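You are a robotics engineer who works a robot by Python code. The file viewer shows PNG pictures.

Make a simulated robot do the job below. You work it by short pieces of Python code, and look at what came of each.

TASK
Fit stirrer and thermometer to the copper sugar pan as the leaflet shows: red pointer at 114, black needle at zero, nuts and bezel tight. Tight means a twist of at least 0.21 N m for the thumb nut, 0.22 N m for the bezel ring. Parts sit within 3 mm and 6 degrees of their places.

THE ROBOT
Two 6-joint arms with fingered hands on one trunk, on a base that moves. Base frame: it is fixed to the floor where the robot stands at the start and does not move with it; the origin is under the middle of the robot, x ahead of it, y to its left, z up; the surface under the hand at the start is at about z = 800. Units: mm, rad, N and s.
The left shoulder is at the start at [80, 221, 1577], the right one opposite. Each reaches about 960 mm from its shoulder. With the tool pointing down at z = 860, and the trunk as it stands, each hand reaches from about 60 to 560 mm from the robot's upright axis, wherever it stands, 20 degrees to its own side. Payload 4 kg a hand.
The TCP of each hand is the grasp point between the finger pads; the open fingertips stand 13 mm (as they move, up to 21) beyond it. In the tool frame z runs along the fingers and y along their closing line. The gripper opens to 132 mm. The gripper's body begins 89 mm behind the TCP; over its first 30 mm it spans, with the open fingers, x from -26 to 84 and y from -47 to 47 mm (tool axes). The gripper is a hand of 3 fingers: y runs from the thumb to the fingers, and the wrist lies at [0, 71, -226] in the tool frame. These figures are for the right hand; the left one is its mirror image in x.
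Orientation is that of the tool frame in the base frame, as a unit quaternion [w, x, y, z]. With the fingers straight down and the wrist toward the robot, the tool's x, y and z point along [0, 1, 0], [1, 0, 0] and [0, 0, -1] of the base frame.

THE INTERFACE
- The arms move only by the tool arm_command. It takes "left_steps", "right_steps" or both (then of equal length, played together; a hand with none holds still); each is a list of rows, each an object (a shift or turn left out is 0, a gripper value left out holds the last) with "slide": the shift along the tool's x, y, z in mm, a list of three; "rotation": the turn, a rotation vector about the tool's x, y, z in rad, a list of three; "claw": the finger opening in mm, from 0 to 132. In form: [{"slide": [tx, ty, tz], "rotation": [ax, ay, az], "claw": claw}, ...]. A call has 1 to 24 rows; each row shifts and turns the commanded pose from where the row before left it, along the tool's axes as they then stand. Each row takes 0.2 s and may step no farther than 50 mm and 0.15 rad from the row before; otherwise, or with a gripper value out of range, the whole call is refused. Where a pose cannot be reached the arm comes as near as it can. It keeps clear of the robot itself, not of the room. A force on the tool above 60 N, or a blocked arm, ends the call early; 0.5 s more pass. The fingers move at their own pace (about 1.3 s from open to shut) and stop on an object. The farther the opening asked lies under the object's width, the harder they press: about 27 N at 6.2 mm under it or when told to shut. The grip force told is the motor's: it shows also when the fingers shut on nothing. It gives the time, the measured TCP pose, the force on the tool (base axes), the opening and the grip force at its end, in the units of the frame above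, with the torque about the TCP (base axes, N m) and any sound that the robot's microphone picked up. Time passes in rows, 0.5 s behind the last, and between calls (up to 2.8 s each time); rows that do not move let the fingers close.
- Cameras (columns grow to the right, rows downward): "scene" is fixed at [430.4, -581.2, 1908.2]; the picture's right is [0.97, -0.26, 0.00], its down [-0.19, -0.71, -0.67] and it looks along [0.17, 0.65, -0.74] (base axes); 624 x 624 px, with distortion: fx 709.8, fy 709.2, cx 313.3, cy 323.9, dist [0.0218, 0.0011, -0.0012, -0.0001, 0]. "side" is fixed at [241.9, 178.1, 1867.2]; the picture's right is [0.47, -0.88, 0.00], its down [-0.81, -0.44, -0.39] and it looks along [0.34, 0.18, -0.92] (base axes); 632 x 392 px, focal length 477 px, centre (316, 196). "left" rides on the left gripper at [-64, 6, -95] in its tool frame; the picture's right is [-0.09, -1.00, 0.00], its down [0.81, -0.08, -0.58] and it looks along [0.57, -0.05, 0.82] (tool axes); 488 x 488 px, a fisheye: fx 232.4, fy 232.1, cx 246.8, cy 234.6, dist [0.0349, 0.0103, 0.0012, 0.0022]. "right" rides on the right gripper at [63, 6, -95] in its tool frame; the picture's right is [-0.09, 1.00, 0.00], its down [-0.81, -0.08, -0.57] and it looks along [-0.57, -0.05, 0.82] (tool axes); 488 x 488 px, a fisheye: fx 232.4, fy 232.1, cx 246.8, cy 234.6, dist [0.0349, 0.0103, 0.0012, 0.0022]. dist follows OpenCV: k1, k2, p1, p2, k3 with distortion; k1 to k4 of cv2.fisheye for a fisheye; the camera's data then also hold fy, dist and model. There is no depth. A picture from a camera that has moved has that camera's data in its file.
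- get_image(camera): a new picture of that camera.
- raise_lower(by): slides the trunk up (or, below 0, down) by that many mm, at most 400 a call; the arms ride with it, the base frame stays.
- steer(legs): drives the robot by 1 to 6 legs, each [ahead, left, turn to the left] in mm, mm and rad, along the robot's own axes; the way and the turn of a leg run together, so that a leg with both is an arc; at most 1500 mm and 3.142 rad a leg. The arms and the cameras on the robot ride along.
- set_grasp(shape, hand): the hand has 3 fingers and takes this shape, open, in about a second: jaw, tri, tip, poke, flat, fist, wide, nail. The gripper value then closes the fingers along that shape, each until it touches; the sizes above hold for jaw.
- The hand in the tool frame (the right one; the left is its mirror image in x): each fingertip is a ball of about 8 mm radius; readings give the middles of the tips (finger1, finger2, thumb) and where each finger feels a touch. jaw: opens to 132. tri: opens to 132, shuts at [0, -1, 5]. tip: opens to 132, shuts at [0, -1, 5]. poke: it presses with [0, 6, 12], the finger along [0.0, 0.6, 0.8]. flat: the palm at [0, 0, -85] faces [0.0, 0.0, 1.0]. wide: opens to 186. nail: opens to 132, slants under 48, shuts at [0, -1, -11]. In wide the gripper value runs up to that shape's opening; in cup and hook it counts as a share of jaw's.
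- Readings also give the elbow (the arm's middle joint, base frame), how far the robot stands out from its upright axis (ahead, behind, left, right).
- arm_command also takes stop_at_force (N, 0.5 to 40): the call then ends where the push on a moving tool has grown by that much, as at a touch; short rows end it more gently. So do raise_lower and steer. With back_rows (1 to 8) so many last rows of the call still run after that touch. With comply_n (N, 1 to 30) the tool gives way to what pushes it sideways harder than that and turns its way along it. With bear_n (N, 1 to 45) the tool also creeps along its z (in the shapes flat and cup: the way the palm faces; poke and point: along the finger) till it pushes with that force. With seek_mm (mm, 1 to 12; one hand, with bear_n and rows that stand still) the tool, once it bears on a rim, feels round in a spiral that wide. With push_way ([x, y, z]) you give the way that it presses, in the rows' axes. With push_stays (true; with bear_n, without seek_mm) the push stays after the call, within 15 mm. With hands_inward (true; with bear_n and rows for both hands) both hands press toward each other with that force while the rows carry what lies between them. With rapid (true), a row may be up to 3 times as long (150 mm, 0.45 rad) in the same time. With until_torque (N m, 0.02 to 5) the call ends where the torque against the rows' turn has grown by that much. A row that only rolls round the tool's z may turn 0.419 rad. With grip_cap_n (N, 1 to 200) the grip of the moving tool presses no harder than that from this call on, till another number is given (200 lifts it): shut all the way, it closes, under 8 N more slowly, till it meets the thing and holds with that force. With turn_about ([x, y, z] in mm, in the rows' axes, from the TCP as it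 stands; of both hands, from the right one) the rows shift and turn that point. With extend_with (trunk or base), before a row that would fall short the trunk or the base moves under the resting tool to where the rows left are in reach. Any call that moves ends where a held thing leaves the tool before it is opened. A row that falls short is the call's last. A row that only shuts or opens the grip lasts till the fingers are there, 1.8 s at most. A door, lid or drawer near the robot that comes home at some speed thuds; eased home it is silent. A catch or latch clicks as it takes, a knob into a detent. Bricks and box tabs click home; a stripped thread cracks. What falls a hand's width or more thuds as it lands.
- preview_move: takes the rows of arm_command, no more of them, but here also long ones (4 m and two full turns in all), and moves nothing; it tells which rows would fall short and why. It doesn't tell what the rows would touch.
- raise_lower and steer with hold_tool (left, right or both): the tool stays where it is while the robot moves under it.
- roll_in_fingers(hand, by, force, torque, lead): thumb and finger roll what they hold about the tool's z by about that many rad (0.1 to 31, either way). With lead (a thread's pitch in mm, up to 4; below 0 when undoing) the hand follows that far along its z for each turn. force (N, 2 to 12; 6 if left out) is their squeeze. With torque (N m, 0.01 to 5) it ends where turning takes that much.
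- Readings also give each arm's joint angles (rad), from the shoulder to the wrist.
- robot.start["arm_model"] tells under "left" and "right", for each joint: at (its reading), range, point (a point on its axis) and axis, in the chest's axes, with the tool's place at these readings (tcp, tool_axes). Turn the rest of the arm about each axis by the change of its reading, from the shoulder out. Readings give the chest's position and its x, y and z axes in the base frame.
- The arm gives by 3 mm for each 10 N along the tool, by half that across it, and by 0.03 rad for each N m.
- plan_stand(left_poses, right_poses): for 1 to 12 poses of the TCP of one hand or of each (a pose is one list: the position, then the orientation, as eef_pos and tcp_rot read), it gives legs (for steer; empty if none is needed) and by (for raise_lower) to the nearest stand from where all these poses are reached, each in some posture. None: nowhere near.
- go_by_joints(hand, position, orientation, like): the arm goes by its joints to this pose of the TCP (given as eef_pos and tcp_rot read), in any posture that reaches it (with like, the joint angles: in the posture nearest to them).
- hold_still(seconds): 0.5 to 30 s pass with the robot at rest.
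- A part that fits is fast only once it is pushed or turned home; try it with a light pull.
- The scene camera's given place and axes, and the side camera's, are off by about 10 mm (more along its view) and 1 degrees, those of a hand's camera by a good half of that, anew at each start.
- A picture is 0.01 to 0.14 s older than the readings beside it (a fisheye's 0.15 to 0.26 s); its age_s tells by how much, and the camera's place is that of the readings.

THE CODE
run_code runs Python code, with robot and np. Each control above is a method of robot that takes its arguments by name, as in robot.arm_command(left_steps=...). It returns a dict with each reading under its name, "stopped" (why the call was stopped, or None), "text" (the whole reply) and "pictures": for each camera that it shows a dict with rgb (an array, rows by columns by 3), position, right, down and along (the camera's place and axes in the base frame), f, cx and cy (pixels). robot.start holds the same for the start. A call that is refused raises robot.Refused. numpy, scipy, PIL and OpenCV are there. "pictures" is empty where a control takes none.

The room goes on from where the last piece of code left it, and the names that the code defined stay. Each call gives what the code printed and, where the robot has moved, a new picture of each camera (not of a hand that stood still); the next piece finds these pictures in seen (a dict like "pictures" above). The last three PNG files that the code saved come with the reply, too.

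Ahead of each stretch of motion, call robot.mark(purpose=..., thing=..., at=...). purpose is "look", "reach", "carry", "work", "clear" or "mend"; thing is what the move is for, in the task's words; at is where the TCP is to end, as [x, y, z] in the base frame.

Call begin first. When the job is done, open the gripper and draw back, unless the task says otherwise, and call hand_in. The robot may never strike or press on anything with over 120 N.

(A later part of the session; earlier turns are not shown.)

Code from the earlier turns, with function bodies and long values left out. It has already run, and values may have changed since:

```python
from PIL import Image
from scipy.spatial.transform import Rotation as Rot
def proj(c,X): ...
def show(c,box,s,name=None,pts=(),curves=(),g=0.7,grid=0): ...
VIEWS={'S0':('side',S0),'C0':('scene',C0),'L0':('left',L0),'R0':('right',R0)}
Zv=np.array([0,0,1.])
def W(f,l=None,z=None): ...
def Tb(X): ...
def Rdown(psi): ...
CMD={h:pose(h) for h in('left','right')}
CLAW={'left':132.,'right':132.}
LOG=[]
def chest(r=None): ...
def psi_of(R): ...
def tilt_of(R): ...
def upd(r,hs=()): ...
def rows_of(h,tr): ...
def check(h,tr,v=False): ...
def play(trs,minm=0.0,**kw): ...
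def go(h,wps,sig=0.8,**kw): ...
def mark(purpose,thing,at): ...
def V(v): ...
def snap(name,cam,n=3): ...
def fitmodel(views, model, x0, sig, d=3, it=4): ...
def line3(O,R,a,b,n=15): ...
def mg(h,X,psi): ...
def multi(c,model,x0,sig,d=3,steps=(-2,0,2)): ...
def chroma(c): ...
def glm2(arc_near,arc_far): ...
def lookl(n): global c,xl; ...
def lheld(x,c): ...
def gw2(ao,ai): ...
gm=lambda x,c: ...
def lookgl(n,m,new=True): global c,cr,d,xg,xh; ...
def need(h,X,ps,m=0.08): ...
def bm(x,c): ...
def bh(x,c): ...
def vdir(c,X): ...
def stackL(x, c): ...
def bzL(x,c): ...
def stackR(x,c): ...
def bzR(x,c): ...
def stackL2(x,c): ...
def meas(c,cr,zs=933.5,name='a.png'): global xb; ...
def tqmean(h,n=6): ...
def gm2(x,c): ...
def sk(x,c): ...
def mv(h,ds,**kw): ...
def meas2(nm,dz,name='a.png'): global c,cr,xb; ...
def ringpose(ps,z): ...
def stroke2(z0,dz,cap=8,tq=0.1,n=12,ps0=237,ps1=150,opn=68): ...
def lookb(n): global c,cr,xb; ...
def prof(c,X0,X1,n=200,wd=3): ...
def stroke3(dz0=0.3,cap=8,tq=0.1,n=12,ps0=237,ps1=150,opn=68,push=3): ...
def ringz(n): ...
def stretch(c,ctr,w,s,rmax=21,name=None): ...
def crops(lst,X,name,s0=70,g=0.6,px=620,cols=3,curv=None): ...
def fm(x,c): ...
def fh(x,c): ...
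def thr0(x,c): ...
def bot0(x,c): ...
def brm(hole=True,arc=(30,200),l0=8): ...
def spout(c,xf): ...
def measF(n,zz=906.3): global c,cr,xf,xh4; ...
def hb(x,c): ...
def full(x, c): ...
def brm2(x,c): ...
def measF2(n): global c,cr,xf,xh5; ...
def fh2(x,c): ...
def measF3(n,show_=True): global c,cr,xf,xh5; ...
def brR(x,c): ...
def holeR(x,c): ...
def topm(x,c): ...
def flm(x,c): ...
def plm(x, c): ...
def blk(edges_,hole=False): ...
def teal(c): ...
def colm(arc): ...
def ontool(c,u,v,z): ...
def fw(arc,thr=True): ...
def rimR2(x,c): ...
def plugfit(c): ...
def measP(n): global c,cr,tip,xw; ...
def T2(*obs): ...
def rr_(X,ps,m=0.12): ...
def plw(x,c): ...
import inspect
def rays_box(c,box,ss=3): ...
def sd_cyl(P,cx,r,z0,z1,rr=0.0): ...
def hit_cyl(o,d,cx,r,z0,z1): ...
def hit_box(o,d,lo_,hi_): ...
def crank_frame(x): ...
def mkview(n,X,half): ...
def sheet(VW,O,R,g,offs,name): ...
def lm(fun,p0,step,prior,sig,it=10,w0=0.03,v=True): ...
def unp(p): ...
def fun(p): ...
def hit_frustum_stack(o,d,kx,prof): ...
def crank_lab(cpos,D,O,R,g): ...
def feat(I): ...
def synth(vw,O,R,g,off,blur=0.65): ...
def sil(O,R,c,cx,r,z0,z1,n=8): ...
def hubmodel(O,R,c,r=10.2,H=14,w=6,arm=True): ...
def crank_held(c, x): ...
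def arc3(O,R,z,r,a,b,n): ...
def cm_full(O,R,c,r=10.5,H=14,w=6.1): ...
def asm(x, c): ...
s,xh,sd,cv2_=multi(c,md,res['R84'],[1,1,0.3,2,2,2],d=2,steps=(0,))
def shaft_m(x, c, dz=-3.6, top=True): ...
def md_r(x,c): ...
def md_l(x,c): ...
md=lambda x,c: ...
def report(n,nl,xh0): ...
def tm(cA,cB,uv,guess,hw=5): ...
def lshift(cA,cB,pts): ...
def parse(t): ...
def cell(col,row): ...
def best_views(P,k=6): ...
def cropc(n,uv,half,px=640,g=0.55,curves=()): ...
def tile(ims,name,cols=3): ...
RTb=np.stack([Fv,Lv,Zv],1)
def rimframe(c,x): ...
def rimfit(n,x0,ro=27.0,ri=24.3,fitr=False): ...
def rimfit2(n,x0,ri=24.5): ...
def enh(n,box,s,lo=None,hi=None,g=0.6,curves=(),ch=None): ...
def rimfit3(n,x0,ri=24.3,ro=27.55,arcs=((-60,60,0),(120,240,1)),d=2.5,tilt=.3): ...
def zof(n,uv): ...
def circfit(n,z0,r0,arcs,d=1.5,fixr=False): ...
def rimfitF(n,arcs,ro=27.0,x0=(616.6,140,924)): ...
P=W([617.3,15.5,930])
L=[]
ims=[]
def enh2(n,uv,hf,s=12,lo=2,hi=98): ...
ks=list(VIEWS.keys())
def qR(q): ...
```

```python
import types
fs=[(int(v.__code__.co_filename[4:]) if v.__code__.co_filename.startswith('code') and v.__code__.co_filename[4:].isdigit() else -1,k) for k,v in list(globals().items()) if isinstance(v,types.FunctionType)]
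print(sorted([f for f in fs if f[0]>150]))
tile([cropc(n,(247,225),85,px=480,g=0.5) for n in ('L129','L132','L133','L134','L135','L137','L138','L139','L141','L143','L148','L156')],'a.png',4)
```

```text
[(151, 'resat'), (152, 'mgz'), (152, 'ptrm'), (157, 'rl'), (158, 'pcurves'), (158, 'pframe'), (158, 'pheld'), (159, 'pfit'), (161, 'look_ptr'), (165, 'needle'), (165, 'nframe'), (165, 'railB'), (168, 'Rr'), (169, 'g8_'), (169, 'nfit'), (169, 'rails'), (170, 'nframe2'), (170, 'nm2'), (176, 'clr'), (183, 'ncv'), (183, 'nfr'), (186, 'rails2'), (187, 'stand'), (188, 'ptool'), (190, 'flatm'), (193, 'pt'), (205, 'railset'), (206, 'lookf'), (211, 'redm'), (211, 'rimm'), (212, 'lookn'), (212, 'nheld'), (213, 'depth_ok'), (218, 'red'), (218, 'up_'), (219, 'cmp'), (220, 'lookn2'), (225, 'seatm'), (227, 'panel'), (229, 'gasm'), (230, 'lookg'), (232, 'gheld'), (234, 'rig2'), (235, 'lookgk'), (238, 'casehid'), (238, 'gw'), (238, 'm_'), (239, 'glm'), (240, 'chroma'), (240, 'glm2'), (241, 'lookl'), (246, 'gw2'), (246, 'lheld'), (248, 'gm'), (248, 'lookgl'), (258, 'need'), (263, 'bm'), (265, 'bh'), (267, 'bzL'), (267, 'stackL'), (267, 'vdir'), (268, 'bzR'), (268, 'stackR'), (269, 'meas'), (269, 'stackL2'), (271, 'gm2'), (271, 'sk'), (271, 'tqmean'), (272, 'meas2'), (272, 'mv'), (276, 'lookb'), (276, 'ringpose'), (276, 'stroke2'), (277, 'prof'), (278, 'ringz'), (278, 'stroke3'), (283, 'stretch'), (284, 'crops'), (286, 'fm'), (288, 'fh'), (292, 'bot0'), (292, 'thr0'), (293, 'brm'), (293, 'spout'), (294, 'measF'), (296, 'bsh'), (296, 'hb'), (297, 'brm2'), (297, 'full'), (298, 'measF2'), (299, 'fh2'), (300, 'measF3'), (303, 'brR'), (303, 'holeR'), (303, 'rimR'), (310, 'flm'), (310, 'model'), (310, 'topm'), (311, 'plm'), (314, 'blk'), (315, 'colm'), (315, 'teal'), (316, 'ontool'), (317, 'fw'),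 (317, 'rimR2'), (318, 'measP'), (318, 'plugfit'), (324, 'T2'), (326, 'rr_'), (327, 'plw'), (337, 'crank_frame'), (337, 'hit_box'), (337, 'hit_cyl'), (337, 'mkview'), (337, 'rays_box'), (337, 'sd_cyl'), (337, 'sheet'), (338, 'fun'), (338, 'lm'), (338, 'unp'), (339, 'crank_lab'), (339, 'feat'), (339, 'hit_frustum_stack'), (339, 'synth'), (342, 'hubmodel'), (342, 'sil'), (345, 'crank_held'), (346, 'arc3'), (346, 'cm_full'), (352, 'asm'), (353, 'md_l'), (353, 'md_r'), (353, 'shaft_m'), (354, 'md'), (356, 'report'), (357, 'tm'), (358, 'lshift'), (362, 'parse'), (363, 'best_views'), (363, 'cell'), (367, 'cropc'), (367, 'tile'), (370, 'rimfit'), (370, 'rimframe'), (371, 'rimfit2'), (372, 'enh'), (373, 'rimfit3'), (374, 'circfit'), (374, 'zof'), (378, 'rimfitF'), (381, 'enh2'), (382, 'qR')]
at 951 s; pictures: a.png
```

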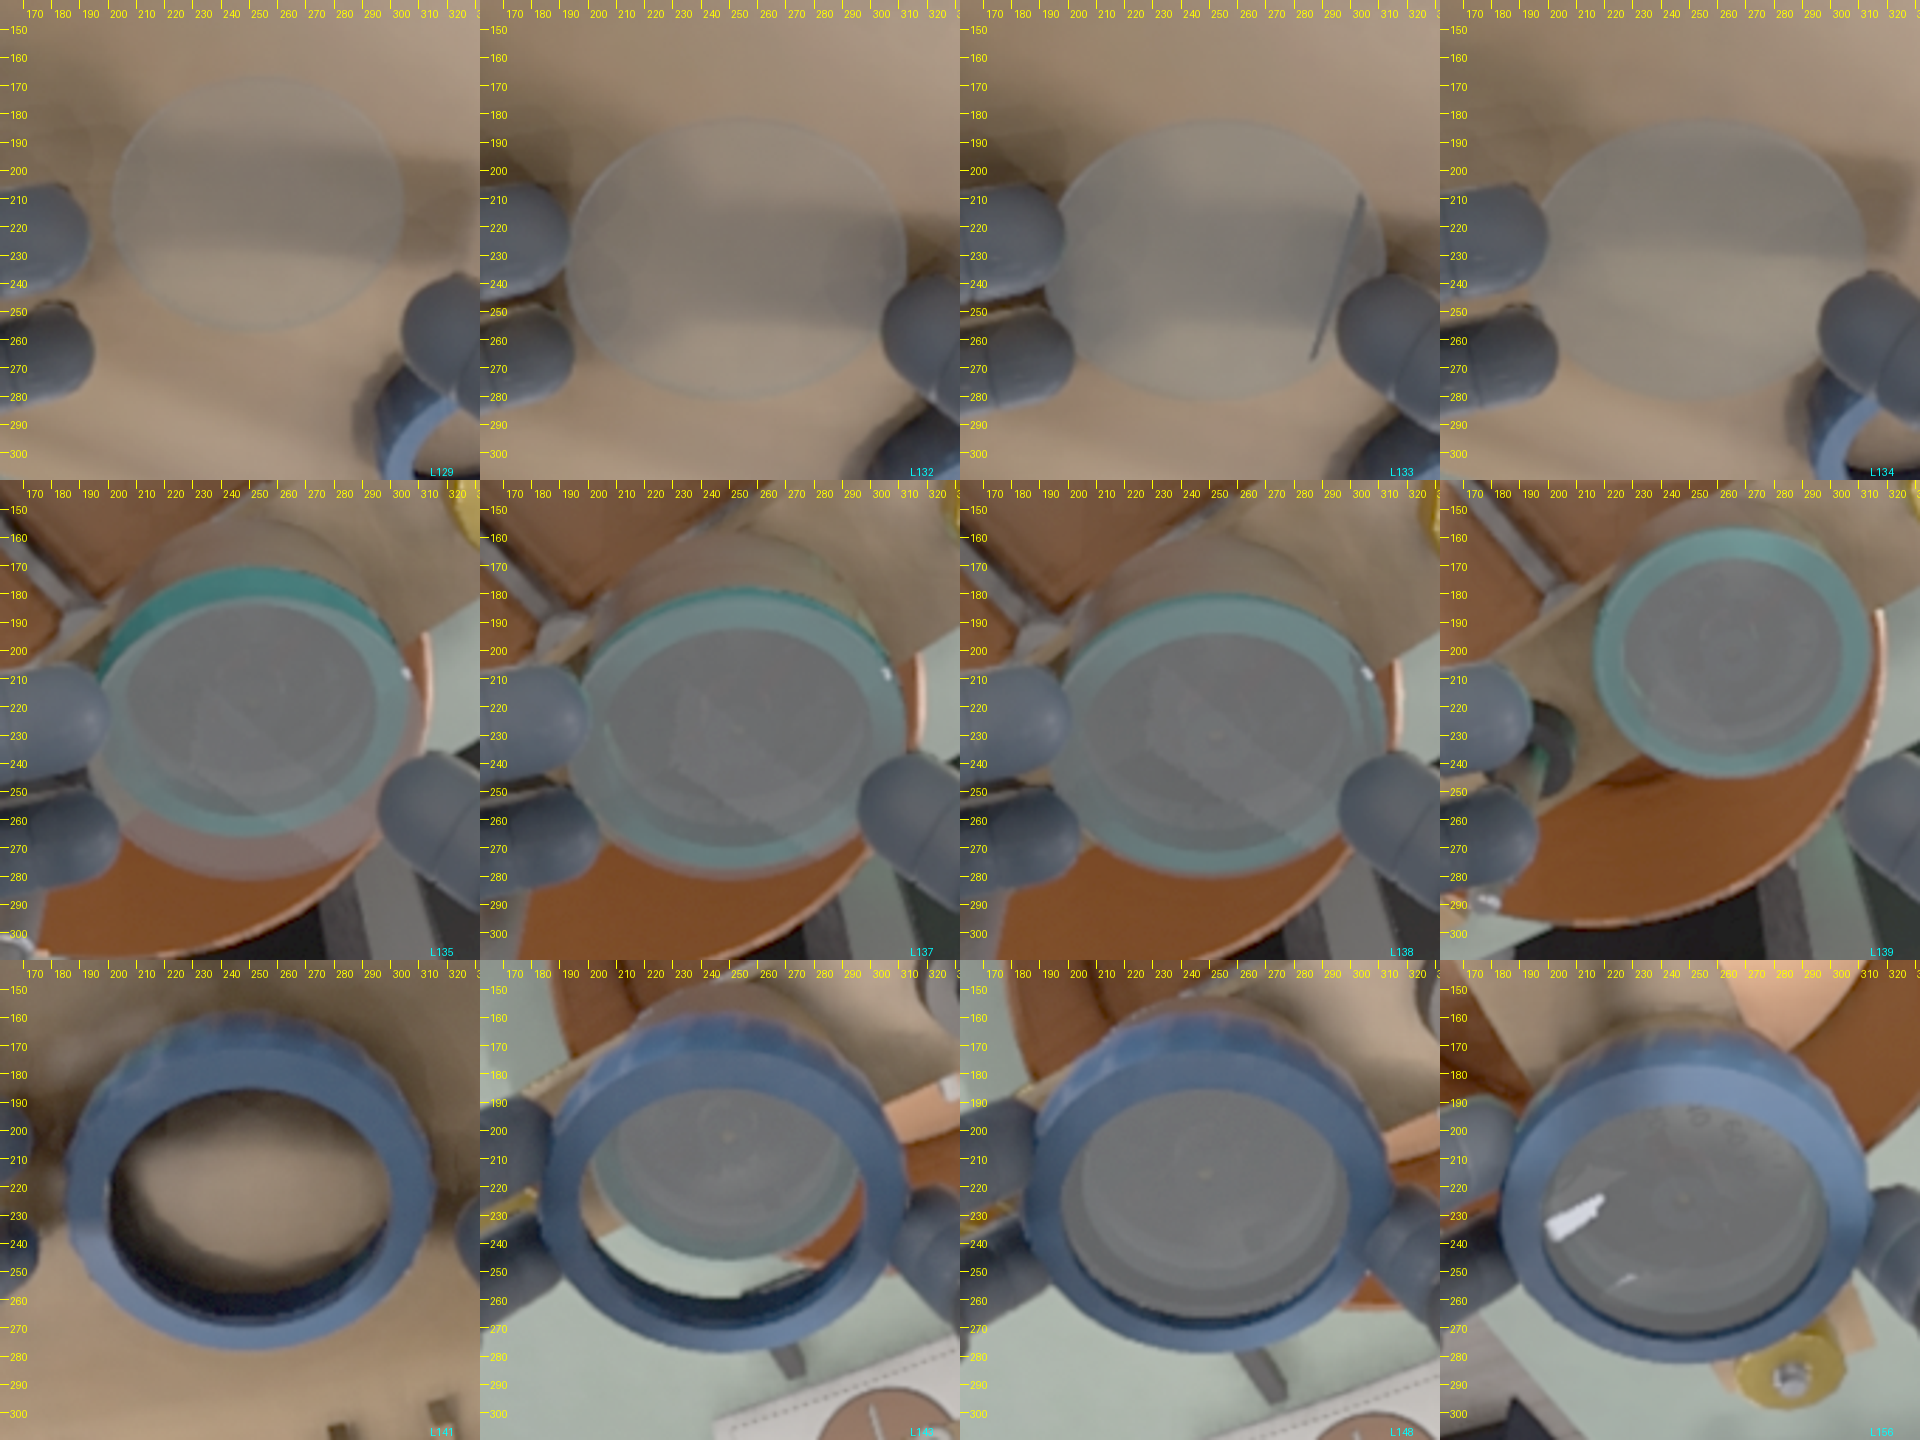

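```python
import linecache
pc,Rc=chest()
print('psi  ',' '.join('%5d'%p for p in range(0,215,10)))
for dz in (0,-40,-80,-120,-160):
    print('%5d'%dz,' '.join('%5.2f'%mg('right',(617,79,965-dz),p)[0] for p in range(0,215,10)))
for i in (264,271,272,274,277): print(i,LOG[i]['left_finger_gap'],LOG[i]['left_fingertips'],LOG[i].get('left_touch'))
print('glass held',xh if 'xh' in globals() else None)
c=V('R90')
def bzt(x,c):
    O=W(x[:3]); return [arc3(O,RTb,0,24.25,-170,60,60)]
s,xz,sd,cv=multi(c,bzt,[617,16,938],[2,2,2],d=3); print(xz,sd)
im=stretch(c,(xz[0],xz[1],xz[2]-12),52,18); im.save('a.png')
im=stretch(c,(xz[0],xz[1],xz[2]-19.7),52,18); im.save('b.png')
```

```text
psi       0    10    20    30    40    50    60    70    80    90   100   110   120   130   140   150   160   170   180   190   200   210
    0 -0.13 -0.19 -0.24 -0.27 -0.28 -0.28 -0.26 -0.23 -0.18 -0.12 -0.05  0.04  0.13  0.23  0.33  0.44  0.56  0.67  0.78  0.68  0.47  0.23
  -40 -0.23 -0.30 -0.35 -0.38 -0.40 -0.40 -0.38 -0.34 -0.29 -0.22 -0.14 -0.06  0.04  0.14  0.25  0.36  0.47  0.58  0.67  0.63  0.43  0.20
  -80 -0.33 -0.40 -0.46 -0.49 -0.51 -0.51 -0.49 -0.45 -0.39 -0.32 -0.24 -0.15 -0.05  0.05  0.16  0.27  0.37  0.48  0.57  0.54  0.38  0.18
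 -120 -0.42 -0.50 -0.56 -0.60 -0.63 -0.62 -0.60 -0.55 -0.49 -0.41 -0.32 -0.23 -0.13 -0.03  0.07  0.18  0.28  0.38  0.47  0.45  0.34  0.15
 -160 -0.51 -0.59 -0.66 -0.71 -0.74 -0.73 -0.70 -0.65 -0.58 -0.50 -0.41 -0.31 -0.21 -0.11 -0.01  0.09  0.19  0.28  0.38  0.36  0.30  0.12
264 42.2 [[-11.9, 29.1, -11.3], [12.5, 29.2, -10.4], [-0.3, -28.7, -13.3]] [[-8.9, 25.2, -3.6], [9.1, 24.2, -4.4], [-3.7, -28.8, -2.3]]
271 40.9 [[-11.8, 30.0, -10.3], [12.5, 28.7, -10.7], [0.1, -28.0, -12.4]] [[-8.7, 24.4, -3.5], [9.3, 23.7, -3.8], [-0.7, -27.7, -3.3]]
272 40.3 [[-12.2, 29.6, -11.1], [11.5, 27.5, -9.6], [-0.1, -28.7, -12.2]] [[-7.2, 24.9, -4.1], [8.5, 24.0, -4.6], [-1.2, -28.1, -2.0]]
274 40.2 [[-12.2, 29.6, -11.1], [11.5, 27.5, -9.6], [-0.1, -28.7, -12.2]] [[-9.1, 25.1, -4.7], [9.1, 22.5, -3.8], [-0.7, -27.8, -1.8]]
277 40.3 [[-12.2, 29.6, -11.1], [11.8, 27.5, -11.0], [-0.1, -28.7, -12.2]] [[-8.8, 25.5, -4.7], [8.3, 23.4, -3.8], [-1.4, -28.4, -2.2]]
glass held [-0.07  3.67 -1.05 27.13  0.27  0.57]
[618.97  14.98 938.96] [0.09 0.08 0.25]
at 951 s; pictures: a.png, b.png
```

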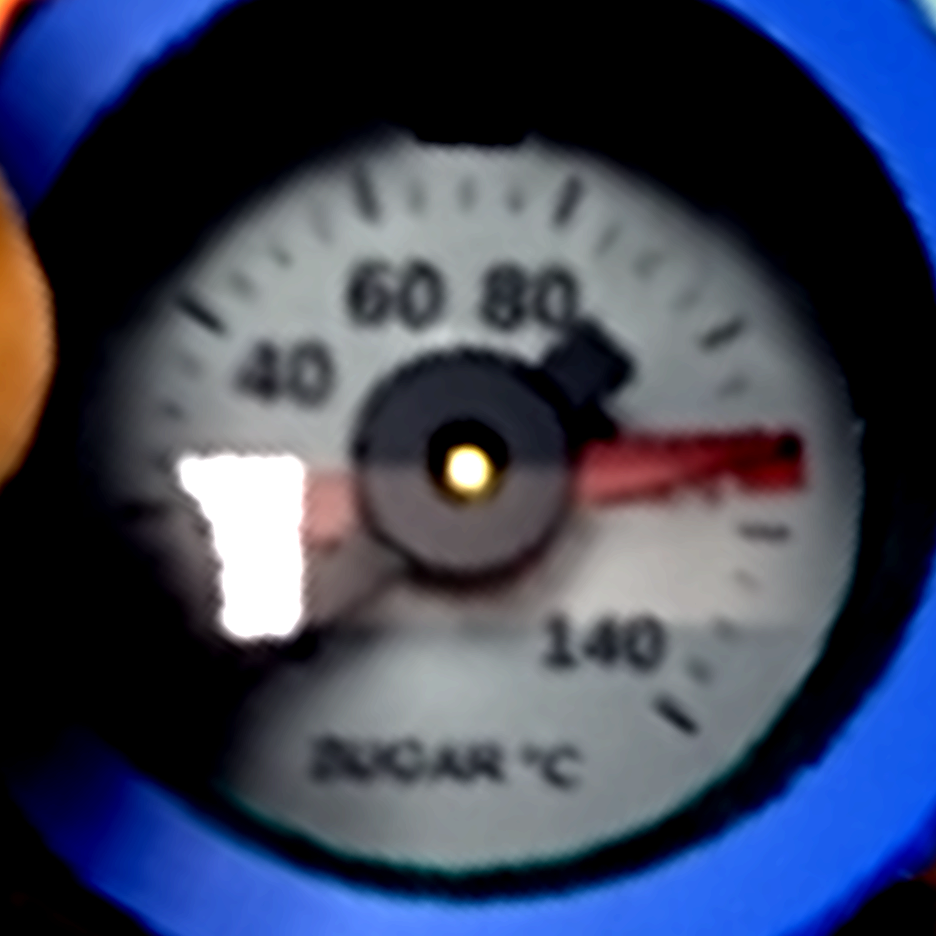

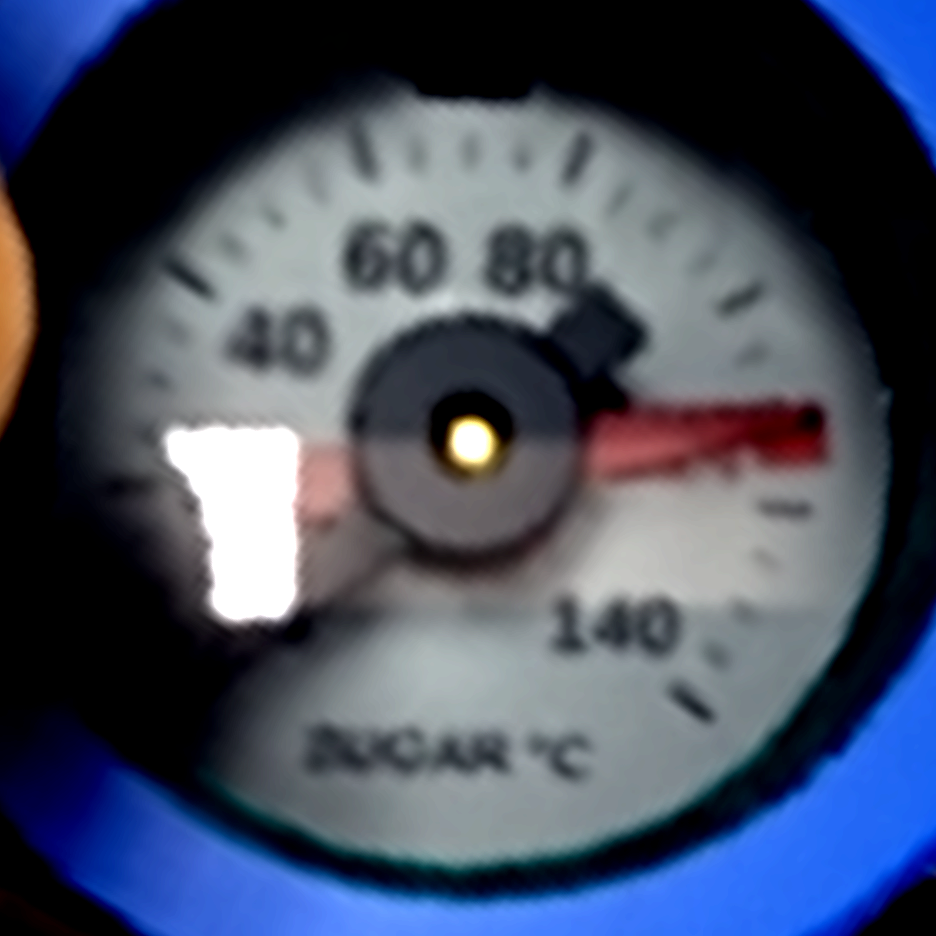

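```python
c=V('S_e'); P=W([617,60,825]); u,v=proj(c,P[None])[0]
ims=[enh('S_e',(int(u)-45,int(v)-45,int(u)+45,int(v)+45),7)]
for n in ('L185','L177','L183','L161','R_a'):
    c_=V(n); u,v=proj(c_,W([617,40,835])[None])[0]; hf=int(75*232/np.linalg.norm(W([617,40,835])-c_['position']))
    cur=[proj(c_,np.array([W([617.3,15.5,z]) for z in range(810,890,10)]))]
    ims.append(enh(n,(int(u)-hf,int(v)-hf,int(u)+hf,int(v)+hf),6,curves=cur).resize((630,630)))
tile(ims,'a.png')
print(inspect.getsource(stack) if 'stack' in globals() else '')
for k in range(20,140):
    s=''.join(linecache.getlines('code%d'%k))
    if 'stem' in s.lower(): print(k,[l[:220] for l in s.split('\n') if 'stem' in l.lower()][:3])
```

```text
at 951 s; pictures: a.png
```

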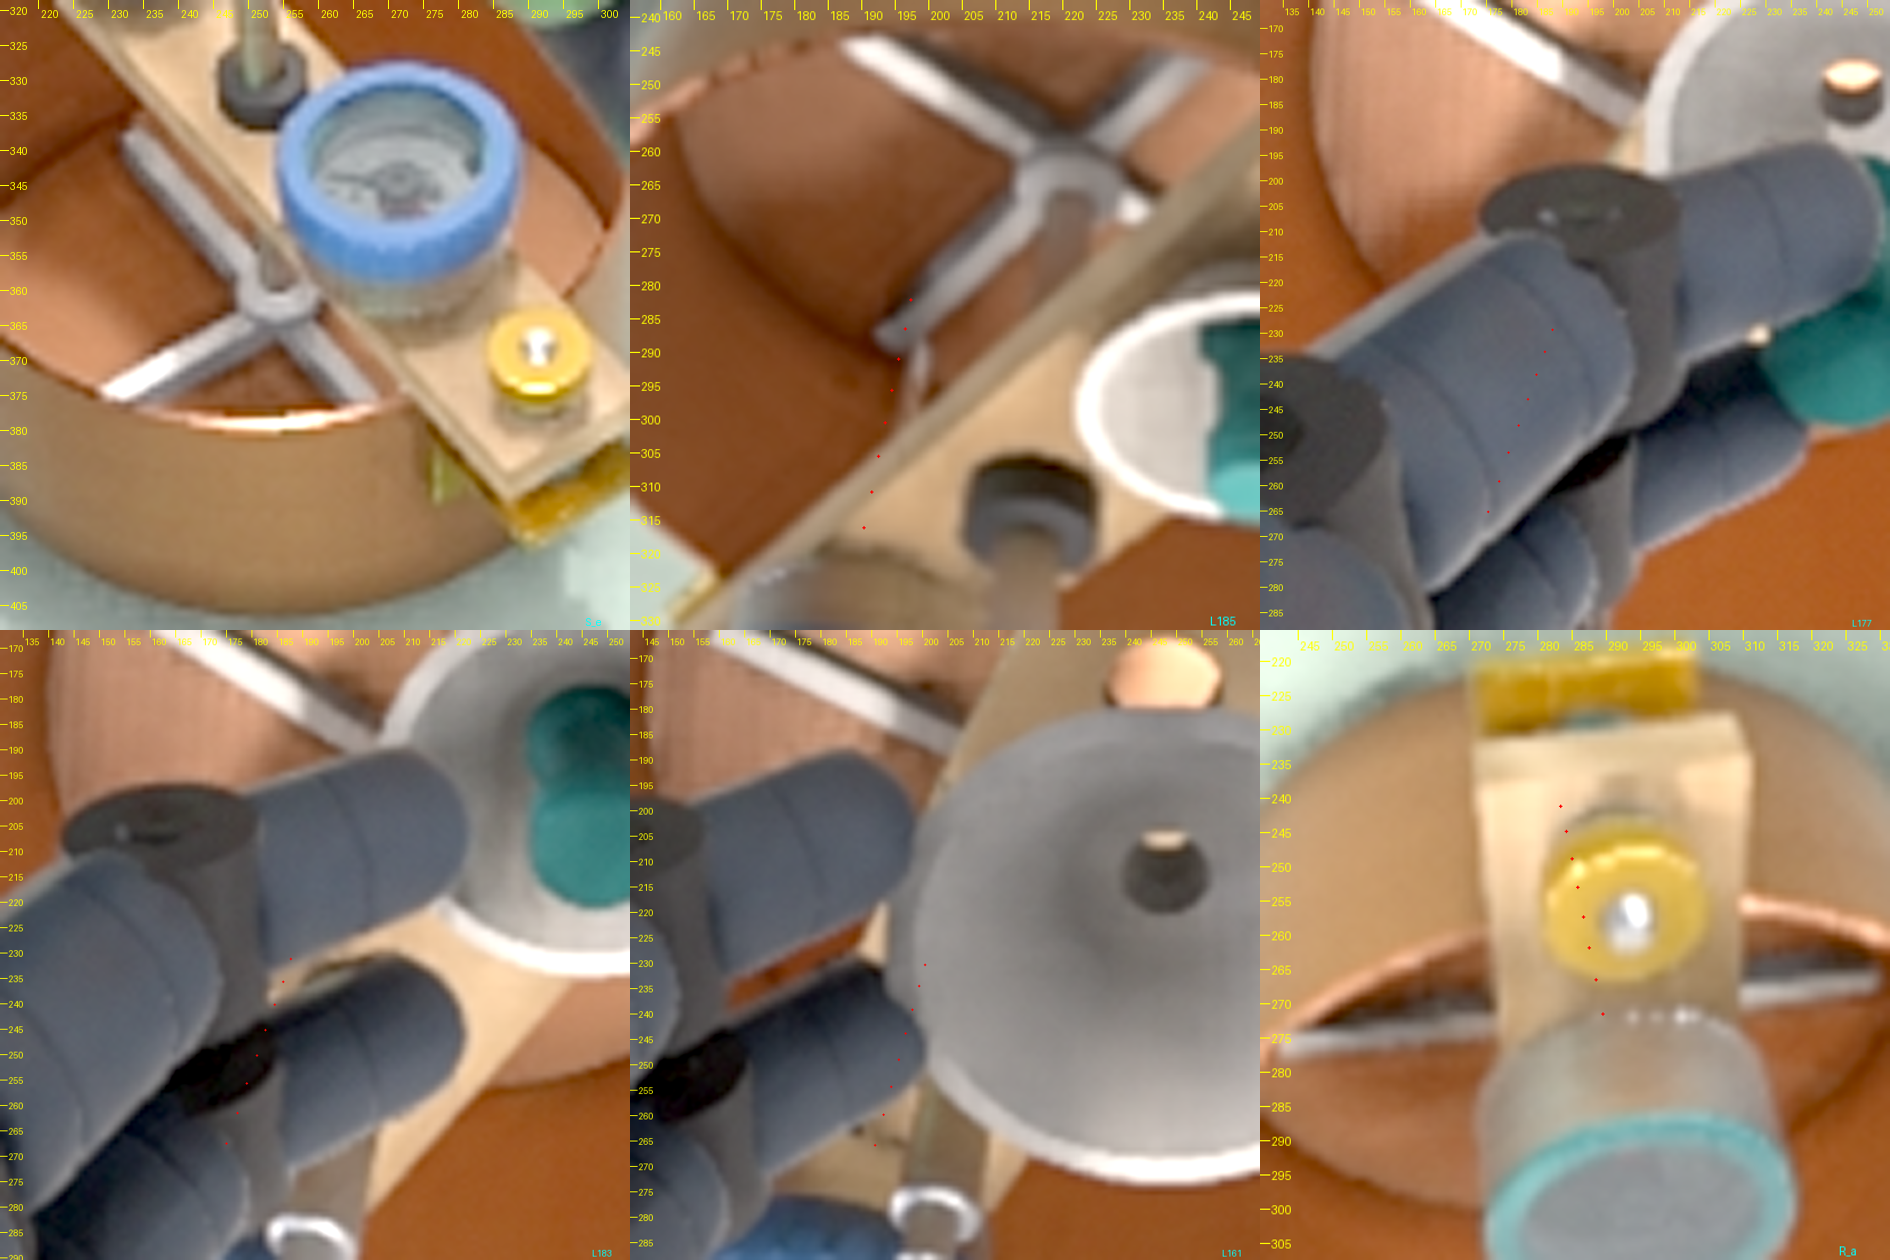

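```python
p_,R_=CMD['right']; R1=Rdown(160)
hub0=p_+R_@np.array([0.4,3.7,0]); kn0=hub0+W([38*np.cos(np.radians(-90.2)),38*np.sin(np.radians(-90.2)),0]); print(Tb(hub0),Tb(kn0))
KN=np.array([0.4,2.6,0])
pk=kn0-R1@KN; pk[2]=999
mark('mend','crank',np.r_[pk[:2],978.5])
r=upd(robot.arm_command(right_steps=[{'claw':26}])); CLAW['right']=26; print(r.get('right_touch'),r['right_wrist_force'])
r=go('right',[(np.r_[p_[:2],990],Rdown(154.5),9,26),(np.r_[p_[:2]*0.75+pk[:2]*0.25,1001],Rdown(156),12,26),(pk,R1,12,26)],sig=0.6)
c=snap('R91','right',8); cl=snap('L192','left',10)
im1=show(c,(190,130,320,270),7,None,grid=10,g=0.55)
im2=enh('L192',(170,305,250,395),11,g=0.6)
im=Image.new('RGB',(im1.width+im2.width,im2.height)); im.paste(im1,(0,0)); im.paste(im2,(im1.width,0)); im.save('a.png')
```

```text
[616.4   79.64 964.74] [616.27  41.64 964.74]
None [0.1, 0.0, 0.0]
right T [619.9  42.5 998.2] psi 159.9 tilt 0.4 d_cmd [ 1.   1.4 -0.8] 0.4 deg F [-0.  -0.3  0.3] Tq [ 0.05 -0.01  0.  ] gap 27.8 grip 0.1
at 955 s; pictures: scene, right, side, a.png
```

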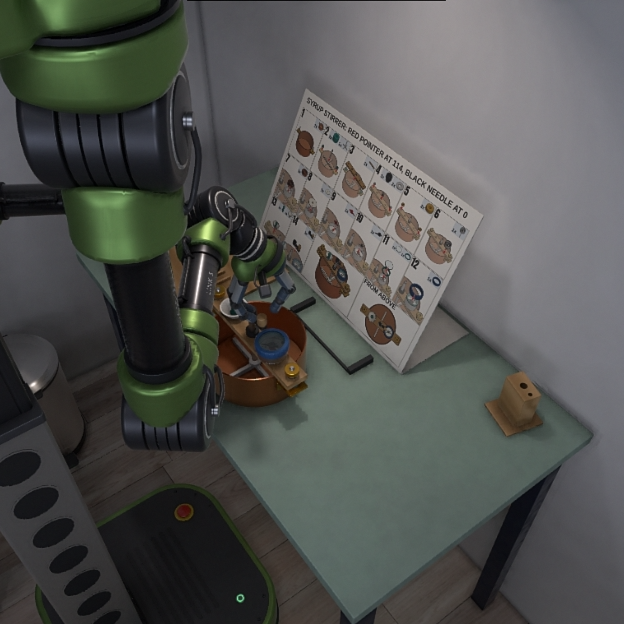

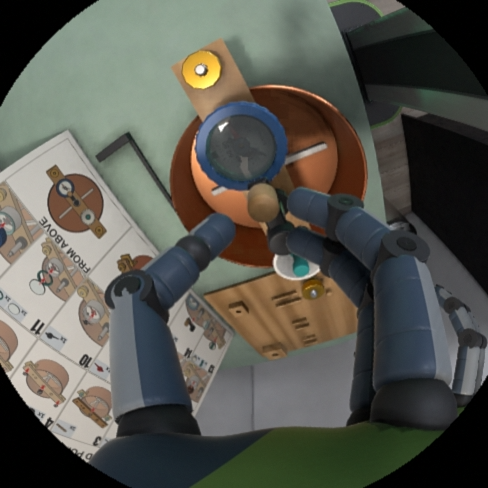

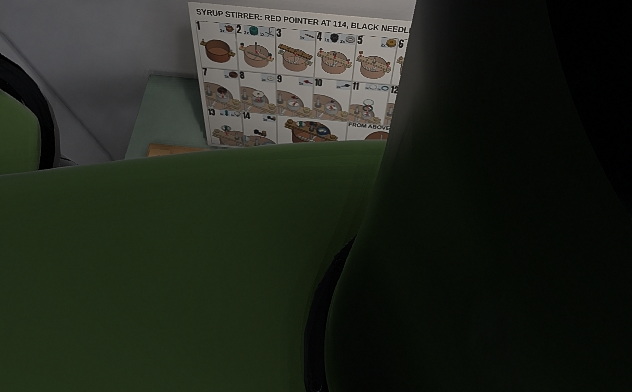

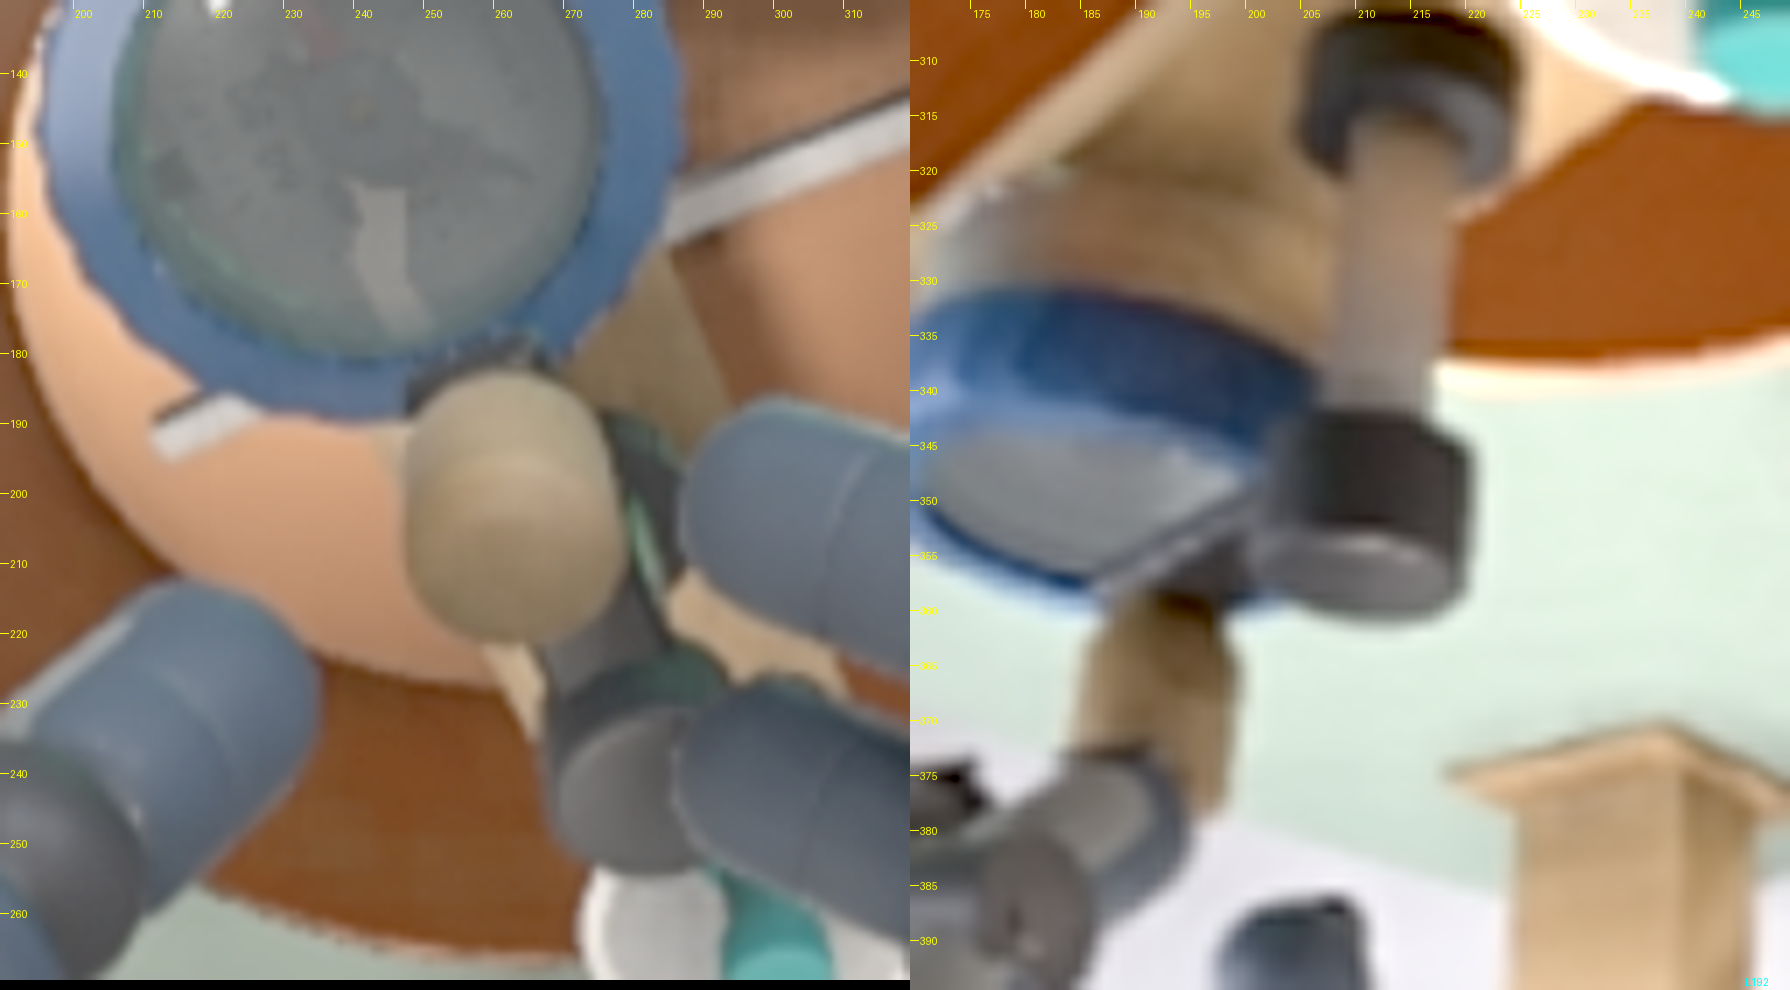

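```python
def crank_world(x): return crank_frame(np.r_[x[:4],0,0])
def cm_w(x,c,hubarc=(100,200),knarc=(90,270)):
    O,R=crank_world(x); s,a,b=sil(O,R,c,0,10.5,2,12,5); Ok=O+R@np.array([38,0,0]); s2,a2,b2=sil(O,R,c,38,9.1,13,24,5)
    return [arc3(O,R,13.7,10.4,a+hubarc[0],a+hubarc[1],14),arc3(Ok,R,25,8.95,a2+knarc[0],a2+knarc[1],24)]+s2
c=V('R91')
x,sd,cv=fitmodel([c],asm,[616.5,79,-1,1,2,0,0,0],[3,3,3,2,1,1,.5,.5],d=3.5,it=5); print(x.round(2),sd.round(2)); dzr=x[2]
s,xc,sd,cv=multi(c,cm_w,[616.4,79.6,952+dzr,-90],[2,2,0.7,3],d=2.5,steps=(-1.5,0,1.5)); print(s,xc.round(2),sd.round(2))
show(c,(230,170,320,265),9,'a.png',curves=cv[0],g=0.55)
O,R=crank_world(xc); kn=O+R@np.array([38,0,28.]); print('knob top',Tb(kn),'tool',(kn-c['tool'][0])@c['tool'][1])
def crank_path(O,a0,a1,ps0,ps1,z,claw,mm=6.5):
    n=int(np.ceil(abs(np.radians(a1-a0))*38/mm)); t=np.linspace(0,1,n+3)[1:]; t=0.7*t+0.3*(0.5-0.5*np.cos(np.pi*t)); out=[]
    for u in t:
        a=np.radians(a0+(a1-a0)*u); R=Rdown(ps0+(ps1-ps0)*u); p=O+W([38*np.cos(a),38*np.sin(a),0])-R@KN; p[2]=z; out.append((p,R,claw))
    return out
zk=kn[2]-7+4.6
trk=crank_path(O,xc[3],60,160,178,zk,14.5); print(len(trk),zk,check('right',trk))
p0=kn-Rdown(160)@KN; p0[2]=zk
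print(robot.preview_move(right_steps=rows_of('right',[(p0,Rdown(160),26)]+trk+[(trk[-1][0]+Zv*25,trk[-1][1],26)]))['text'])
```

```text
[616.07  76.97  -1.34   1.3    2.79   0.47   0.7   -0.17] [0.15 0.51 0.26 0.08 0.18 0.53 0.25 0.45]
0.5641388533240593 [616.57  81.06 951.58 -90.11] [0.35 0.38 0.54 0.49]
knob top [616.5   43.06 979.58] tool [-1.01  2.87 19.42]
18 977.1788638058529 0.5897259517111266
every row is in reach
right fingertips at the last pose, as now bent (base frame): [[533.0, 327.0, 997.0], [525.0, 349.0, 997.0], [569.0, 353.0, 998.0]]
at 955 s; pictures: scene, side, a.png
```

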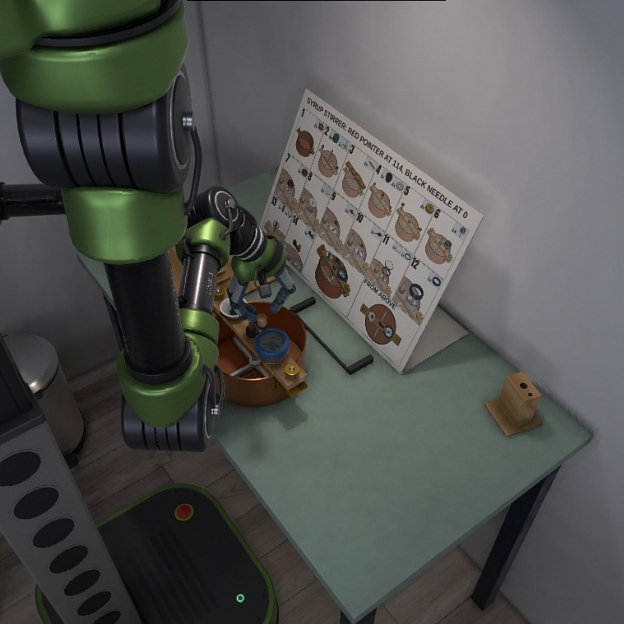

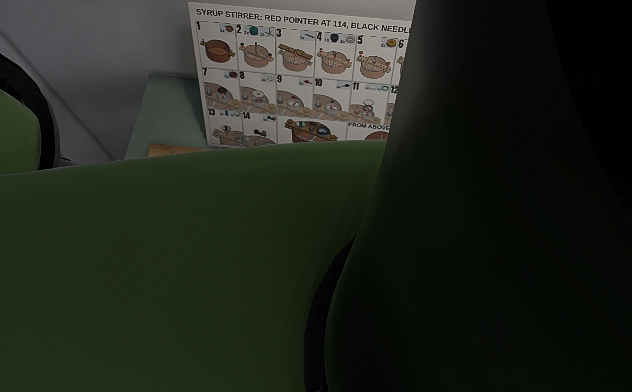

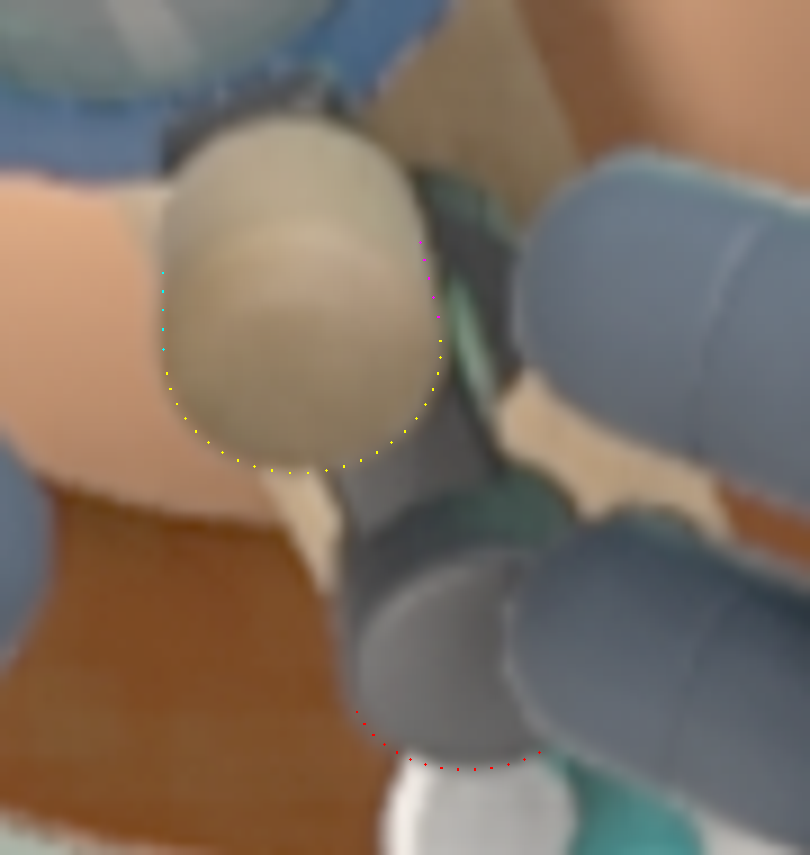

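```python
Oc_=W([616.5,80.2,951.6]); zk=977.5
trk=crank_path(Oc_,-90,60,160,178,zk,15)
p0=Oc_+W([0,-38,0])-Rdown(160)@KN; p0[2]=zk
r=go('right',[(p0,Rdown(160),7,20)],sig=0.5)
r=upd(robot.arm_command(right_steps=[{'claw':15}])); CLAW['right']=15; print(r['right_finger_gap'],r.get('right_touch'),r['right_wrist_force'])
r=play({'right':trk},stop_at_force=4); print(r['stopped'],r.get('right_touch'))
c=snap('R92','right',6); cl=snap('L193','left',6)
im1=show(c,(170,110,350,290),5,None,grid=10,g=0.55)
im2=show(cl,(130,220,310,400),5,None,grid=10,g=0.6)
im=Image.new('RGB',(im1.width+im2.width,im2.height)); im.paste(im1,(0,0)); im.paste(im2,(im1.width,0)); im.save('a.png')
```

```text
right T [619.6  42.4 978.4] psi 159.9 tilt 0.4 d_cmd [0.5 0.7 0.9] 0.4 deg F [-0.3  0.3  0.9] Tq [-0.01  0.01 -0.02] gap 19.5 grip 0.0
13.9 None [-0.1, -0.6, 0.1]
right T [638.8 114.8 978.4] psi 178.2 tilt 0.7 d_cmd [0.7 1.3 0.9] 0.7 deg F [ 0.1  0.3 -0.7] Tq [-0.02  0.02  0.  ] gap 13.7 grip 0.0
None None
at 962 s; pictures: scene, right, side, a.png
```

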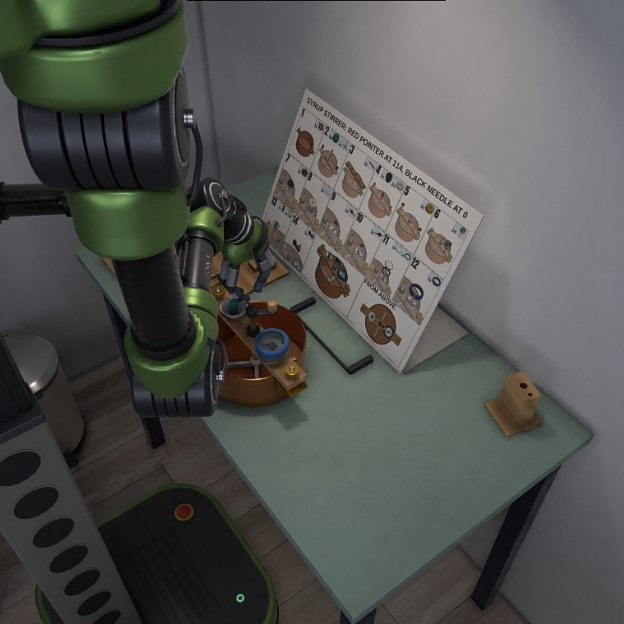

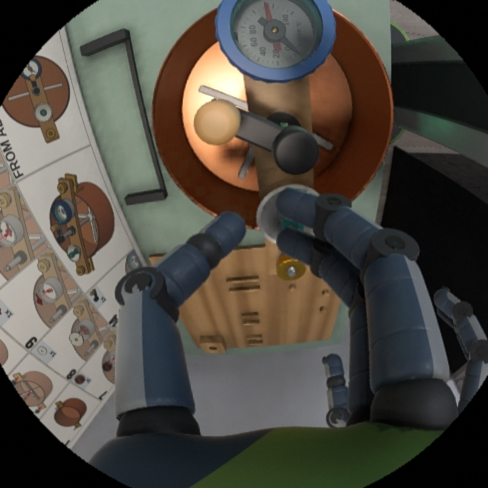

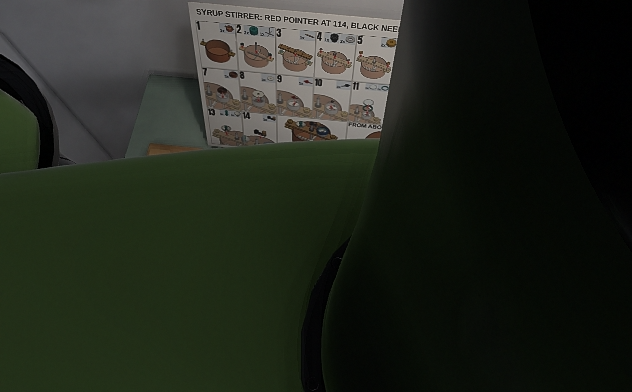

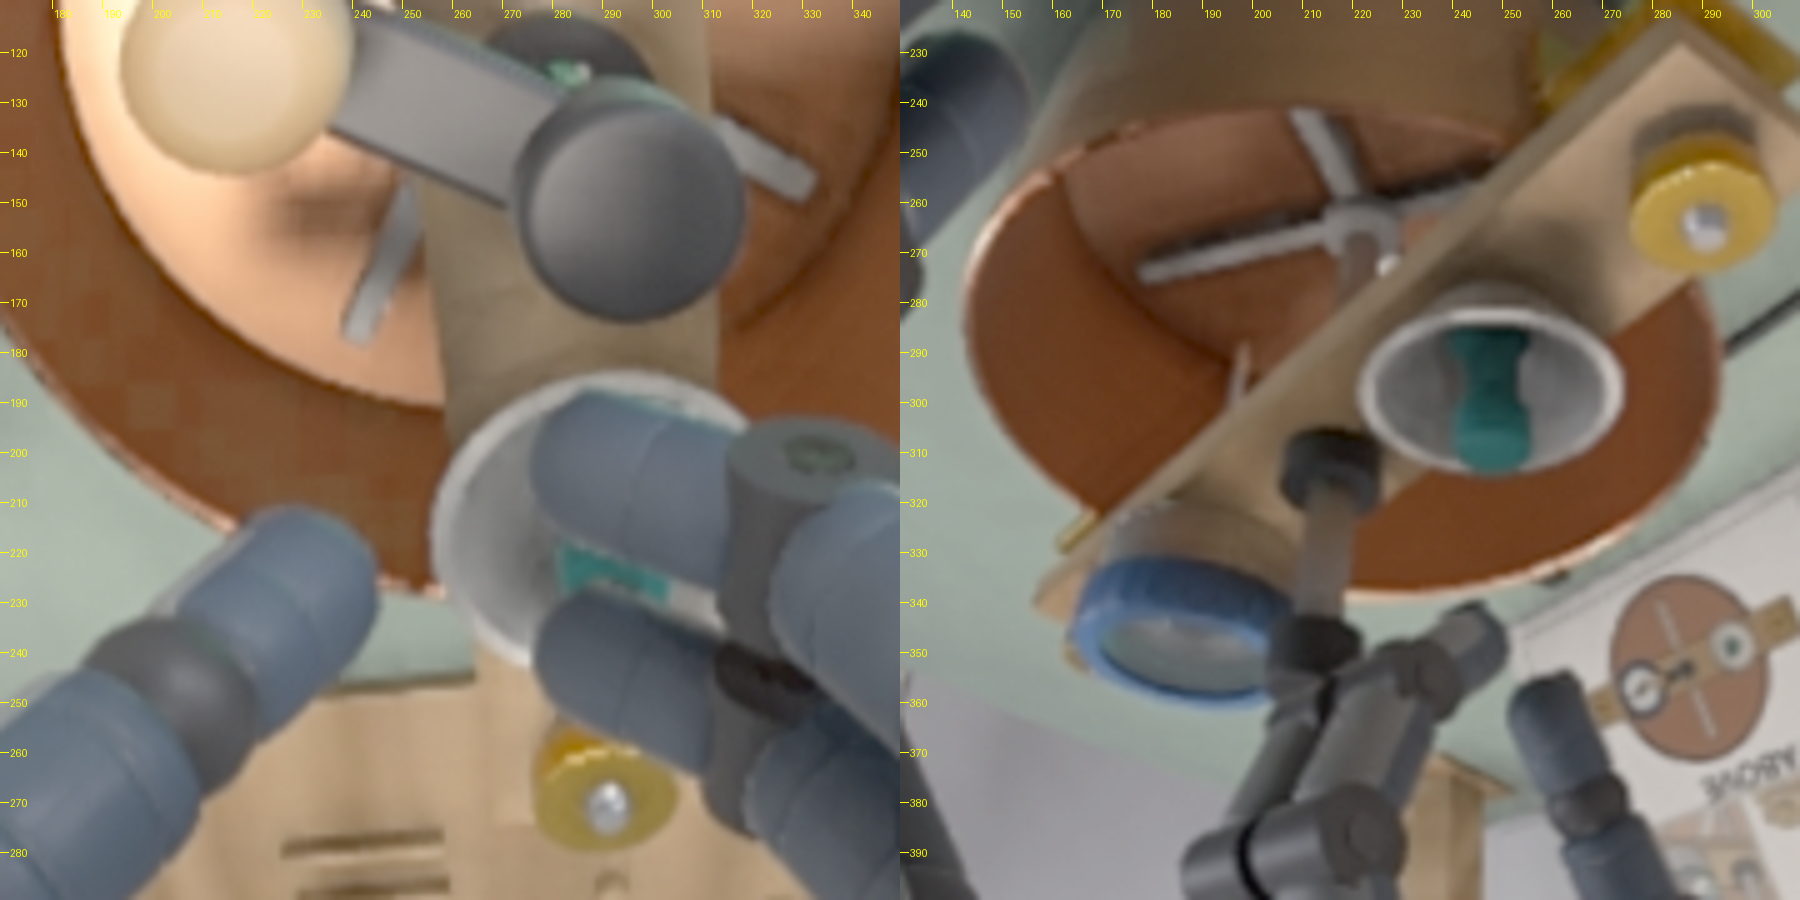

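```python
c=V('R92')
def cm_w2(x,c):
    O,R=crank_world(x); s,a,b=sil(O,R,c,0,10.5,2,12,5); Ok=O+R@np.array([38,0,0]); s2,a2,b2=sil(O,R,c,38,9.1,13,24,5)
    return [arc3(O,R,13.7,10.4,a+80,a+280,24),arc3(Ok,R,25,8.95,a2+80,a2+280,24),line3(O,R,[12,6.1,5.7],[27,6.1,5.7],10)]
s,xc,sd,cv=multi(c,cm_w2,[616.4,79,951,-26],[2,2,1.5,4],d=3,steps=(-2,0,2)); print(s,xc.round(2),sd.round(2))
show(c,(180,85,335,185),7,'a.png',curves=cv[0],g=0.55)
Oc_=W([xc[0],xc[1],951.6]); a0=xc[3]; print(Tb(Oc_))
```

```text
0.8100917466915999 [617.56  78.64 955.52 -30.71] [0.06 0.08 0.19 0.16]
[617.56  78.64 951.6 ]
at 962 s; pictures: a.png
```

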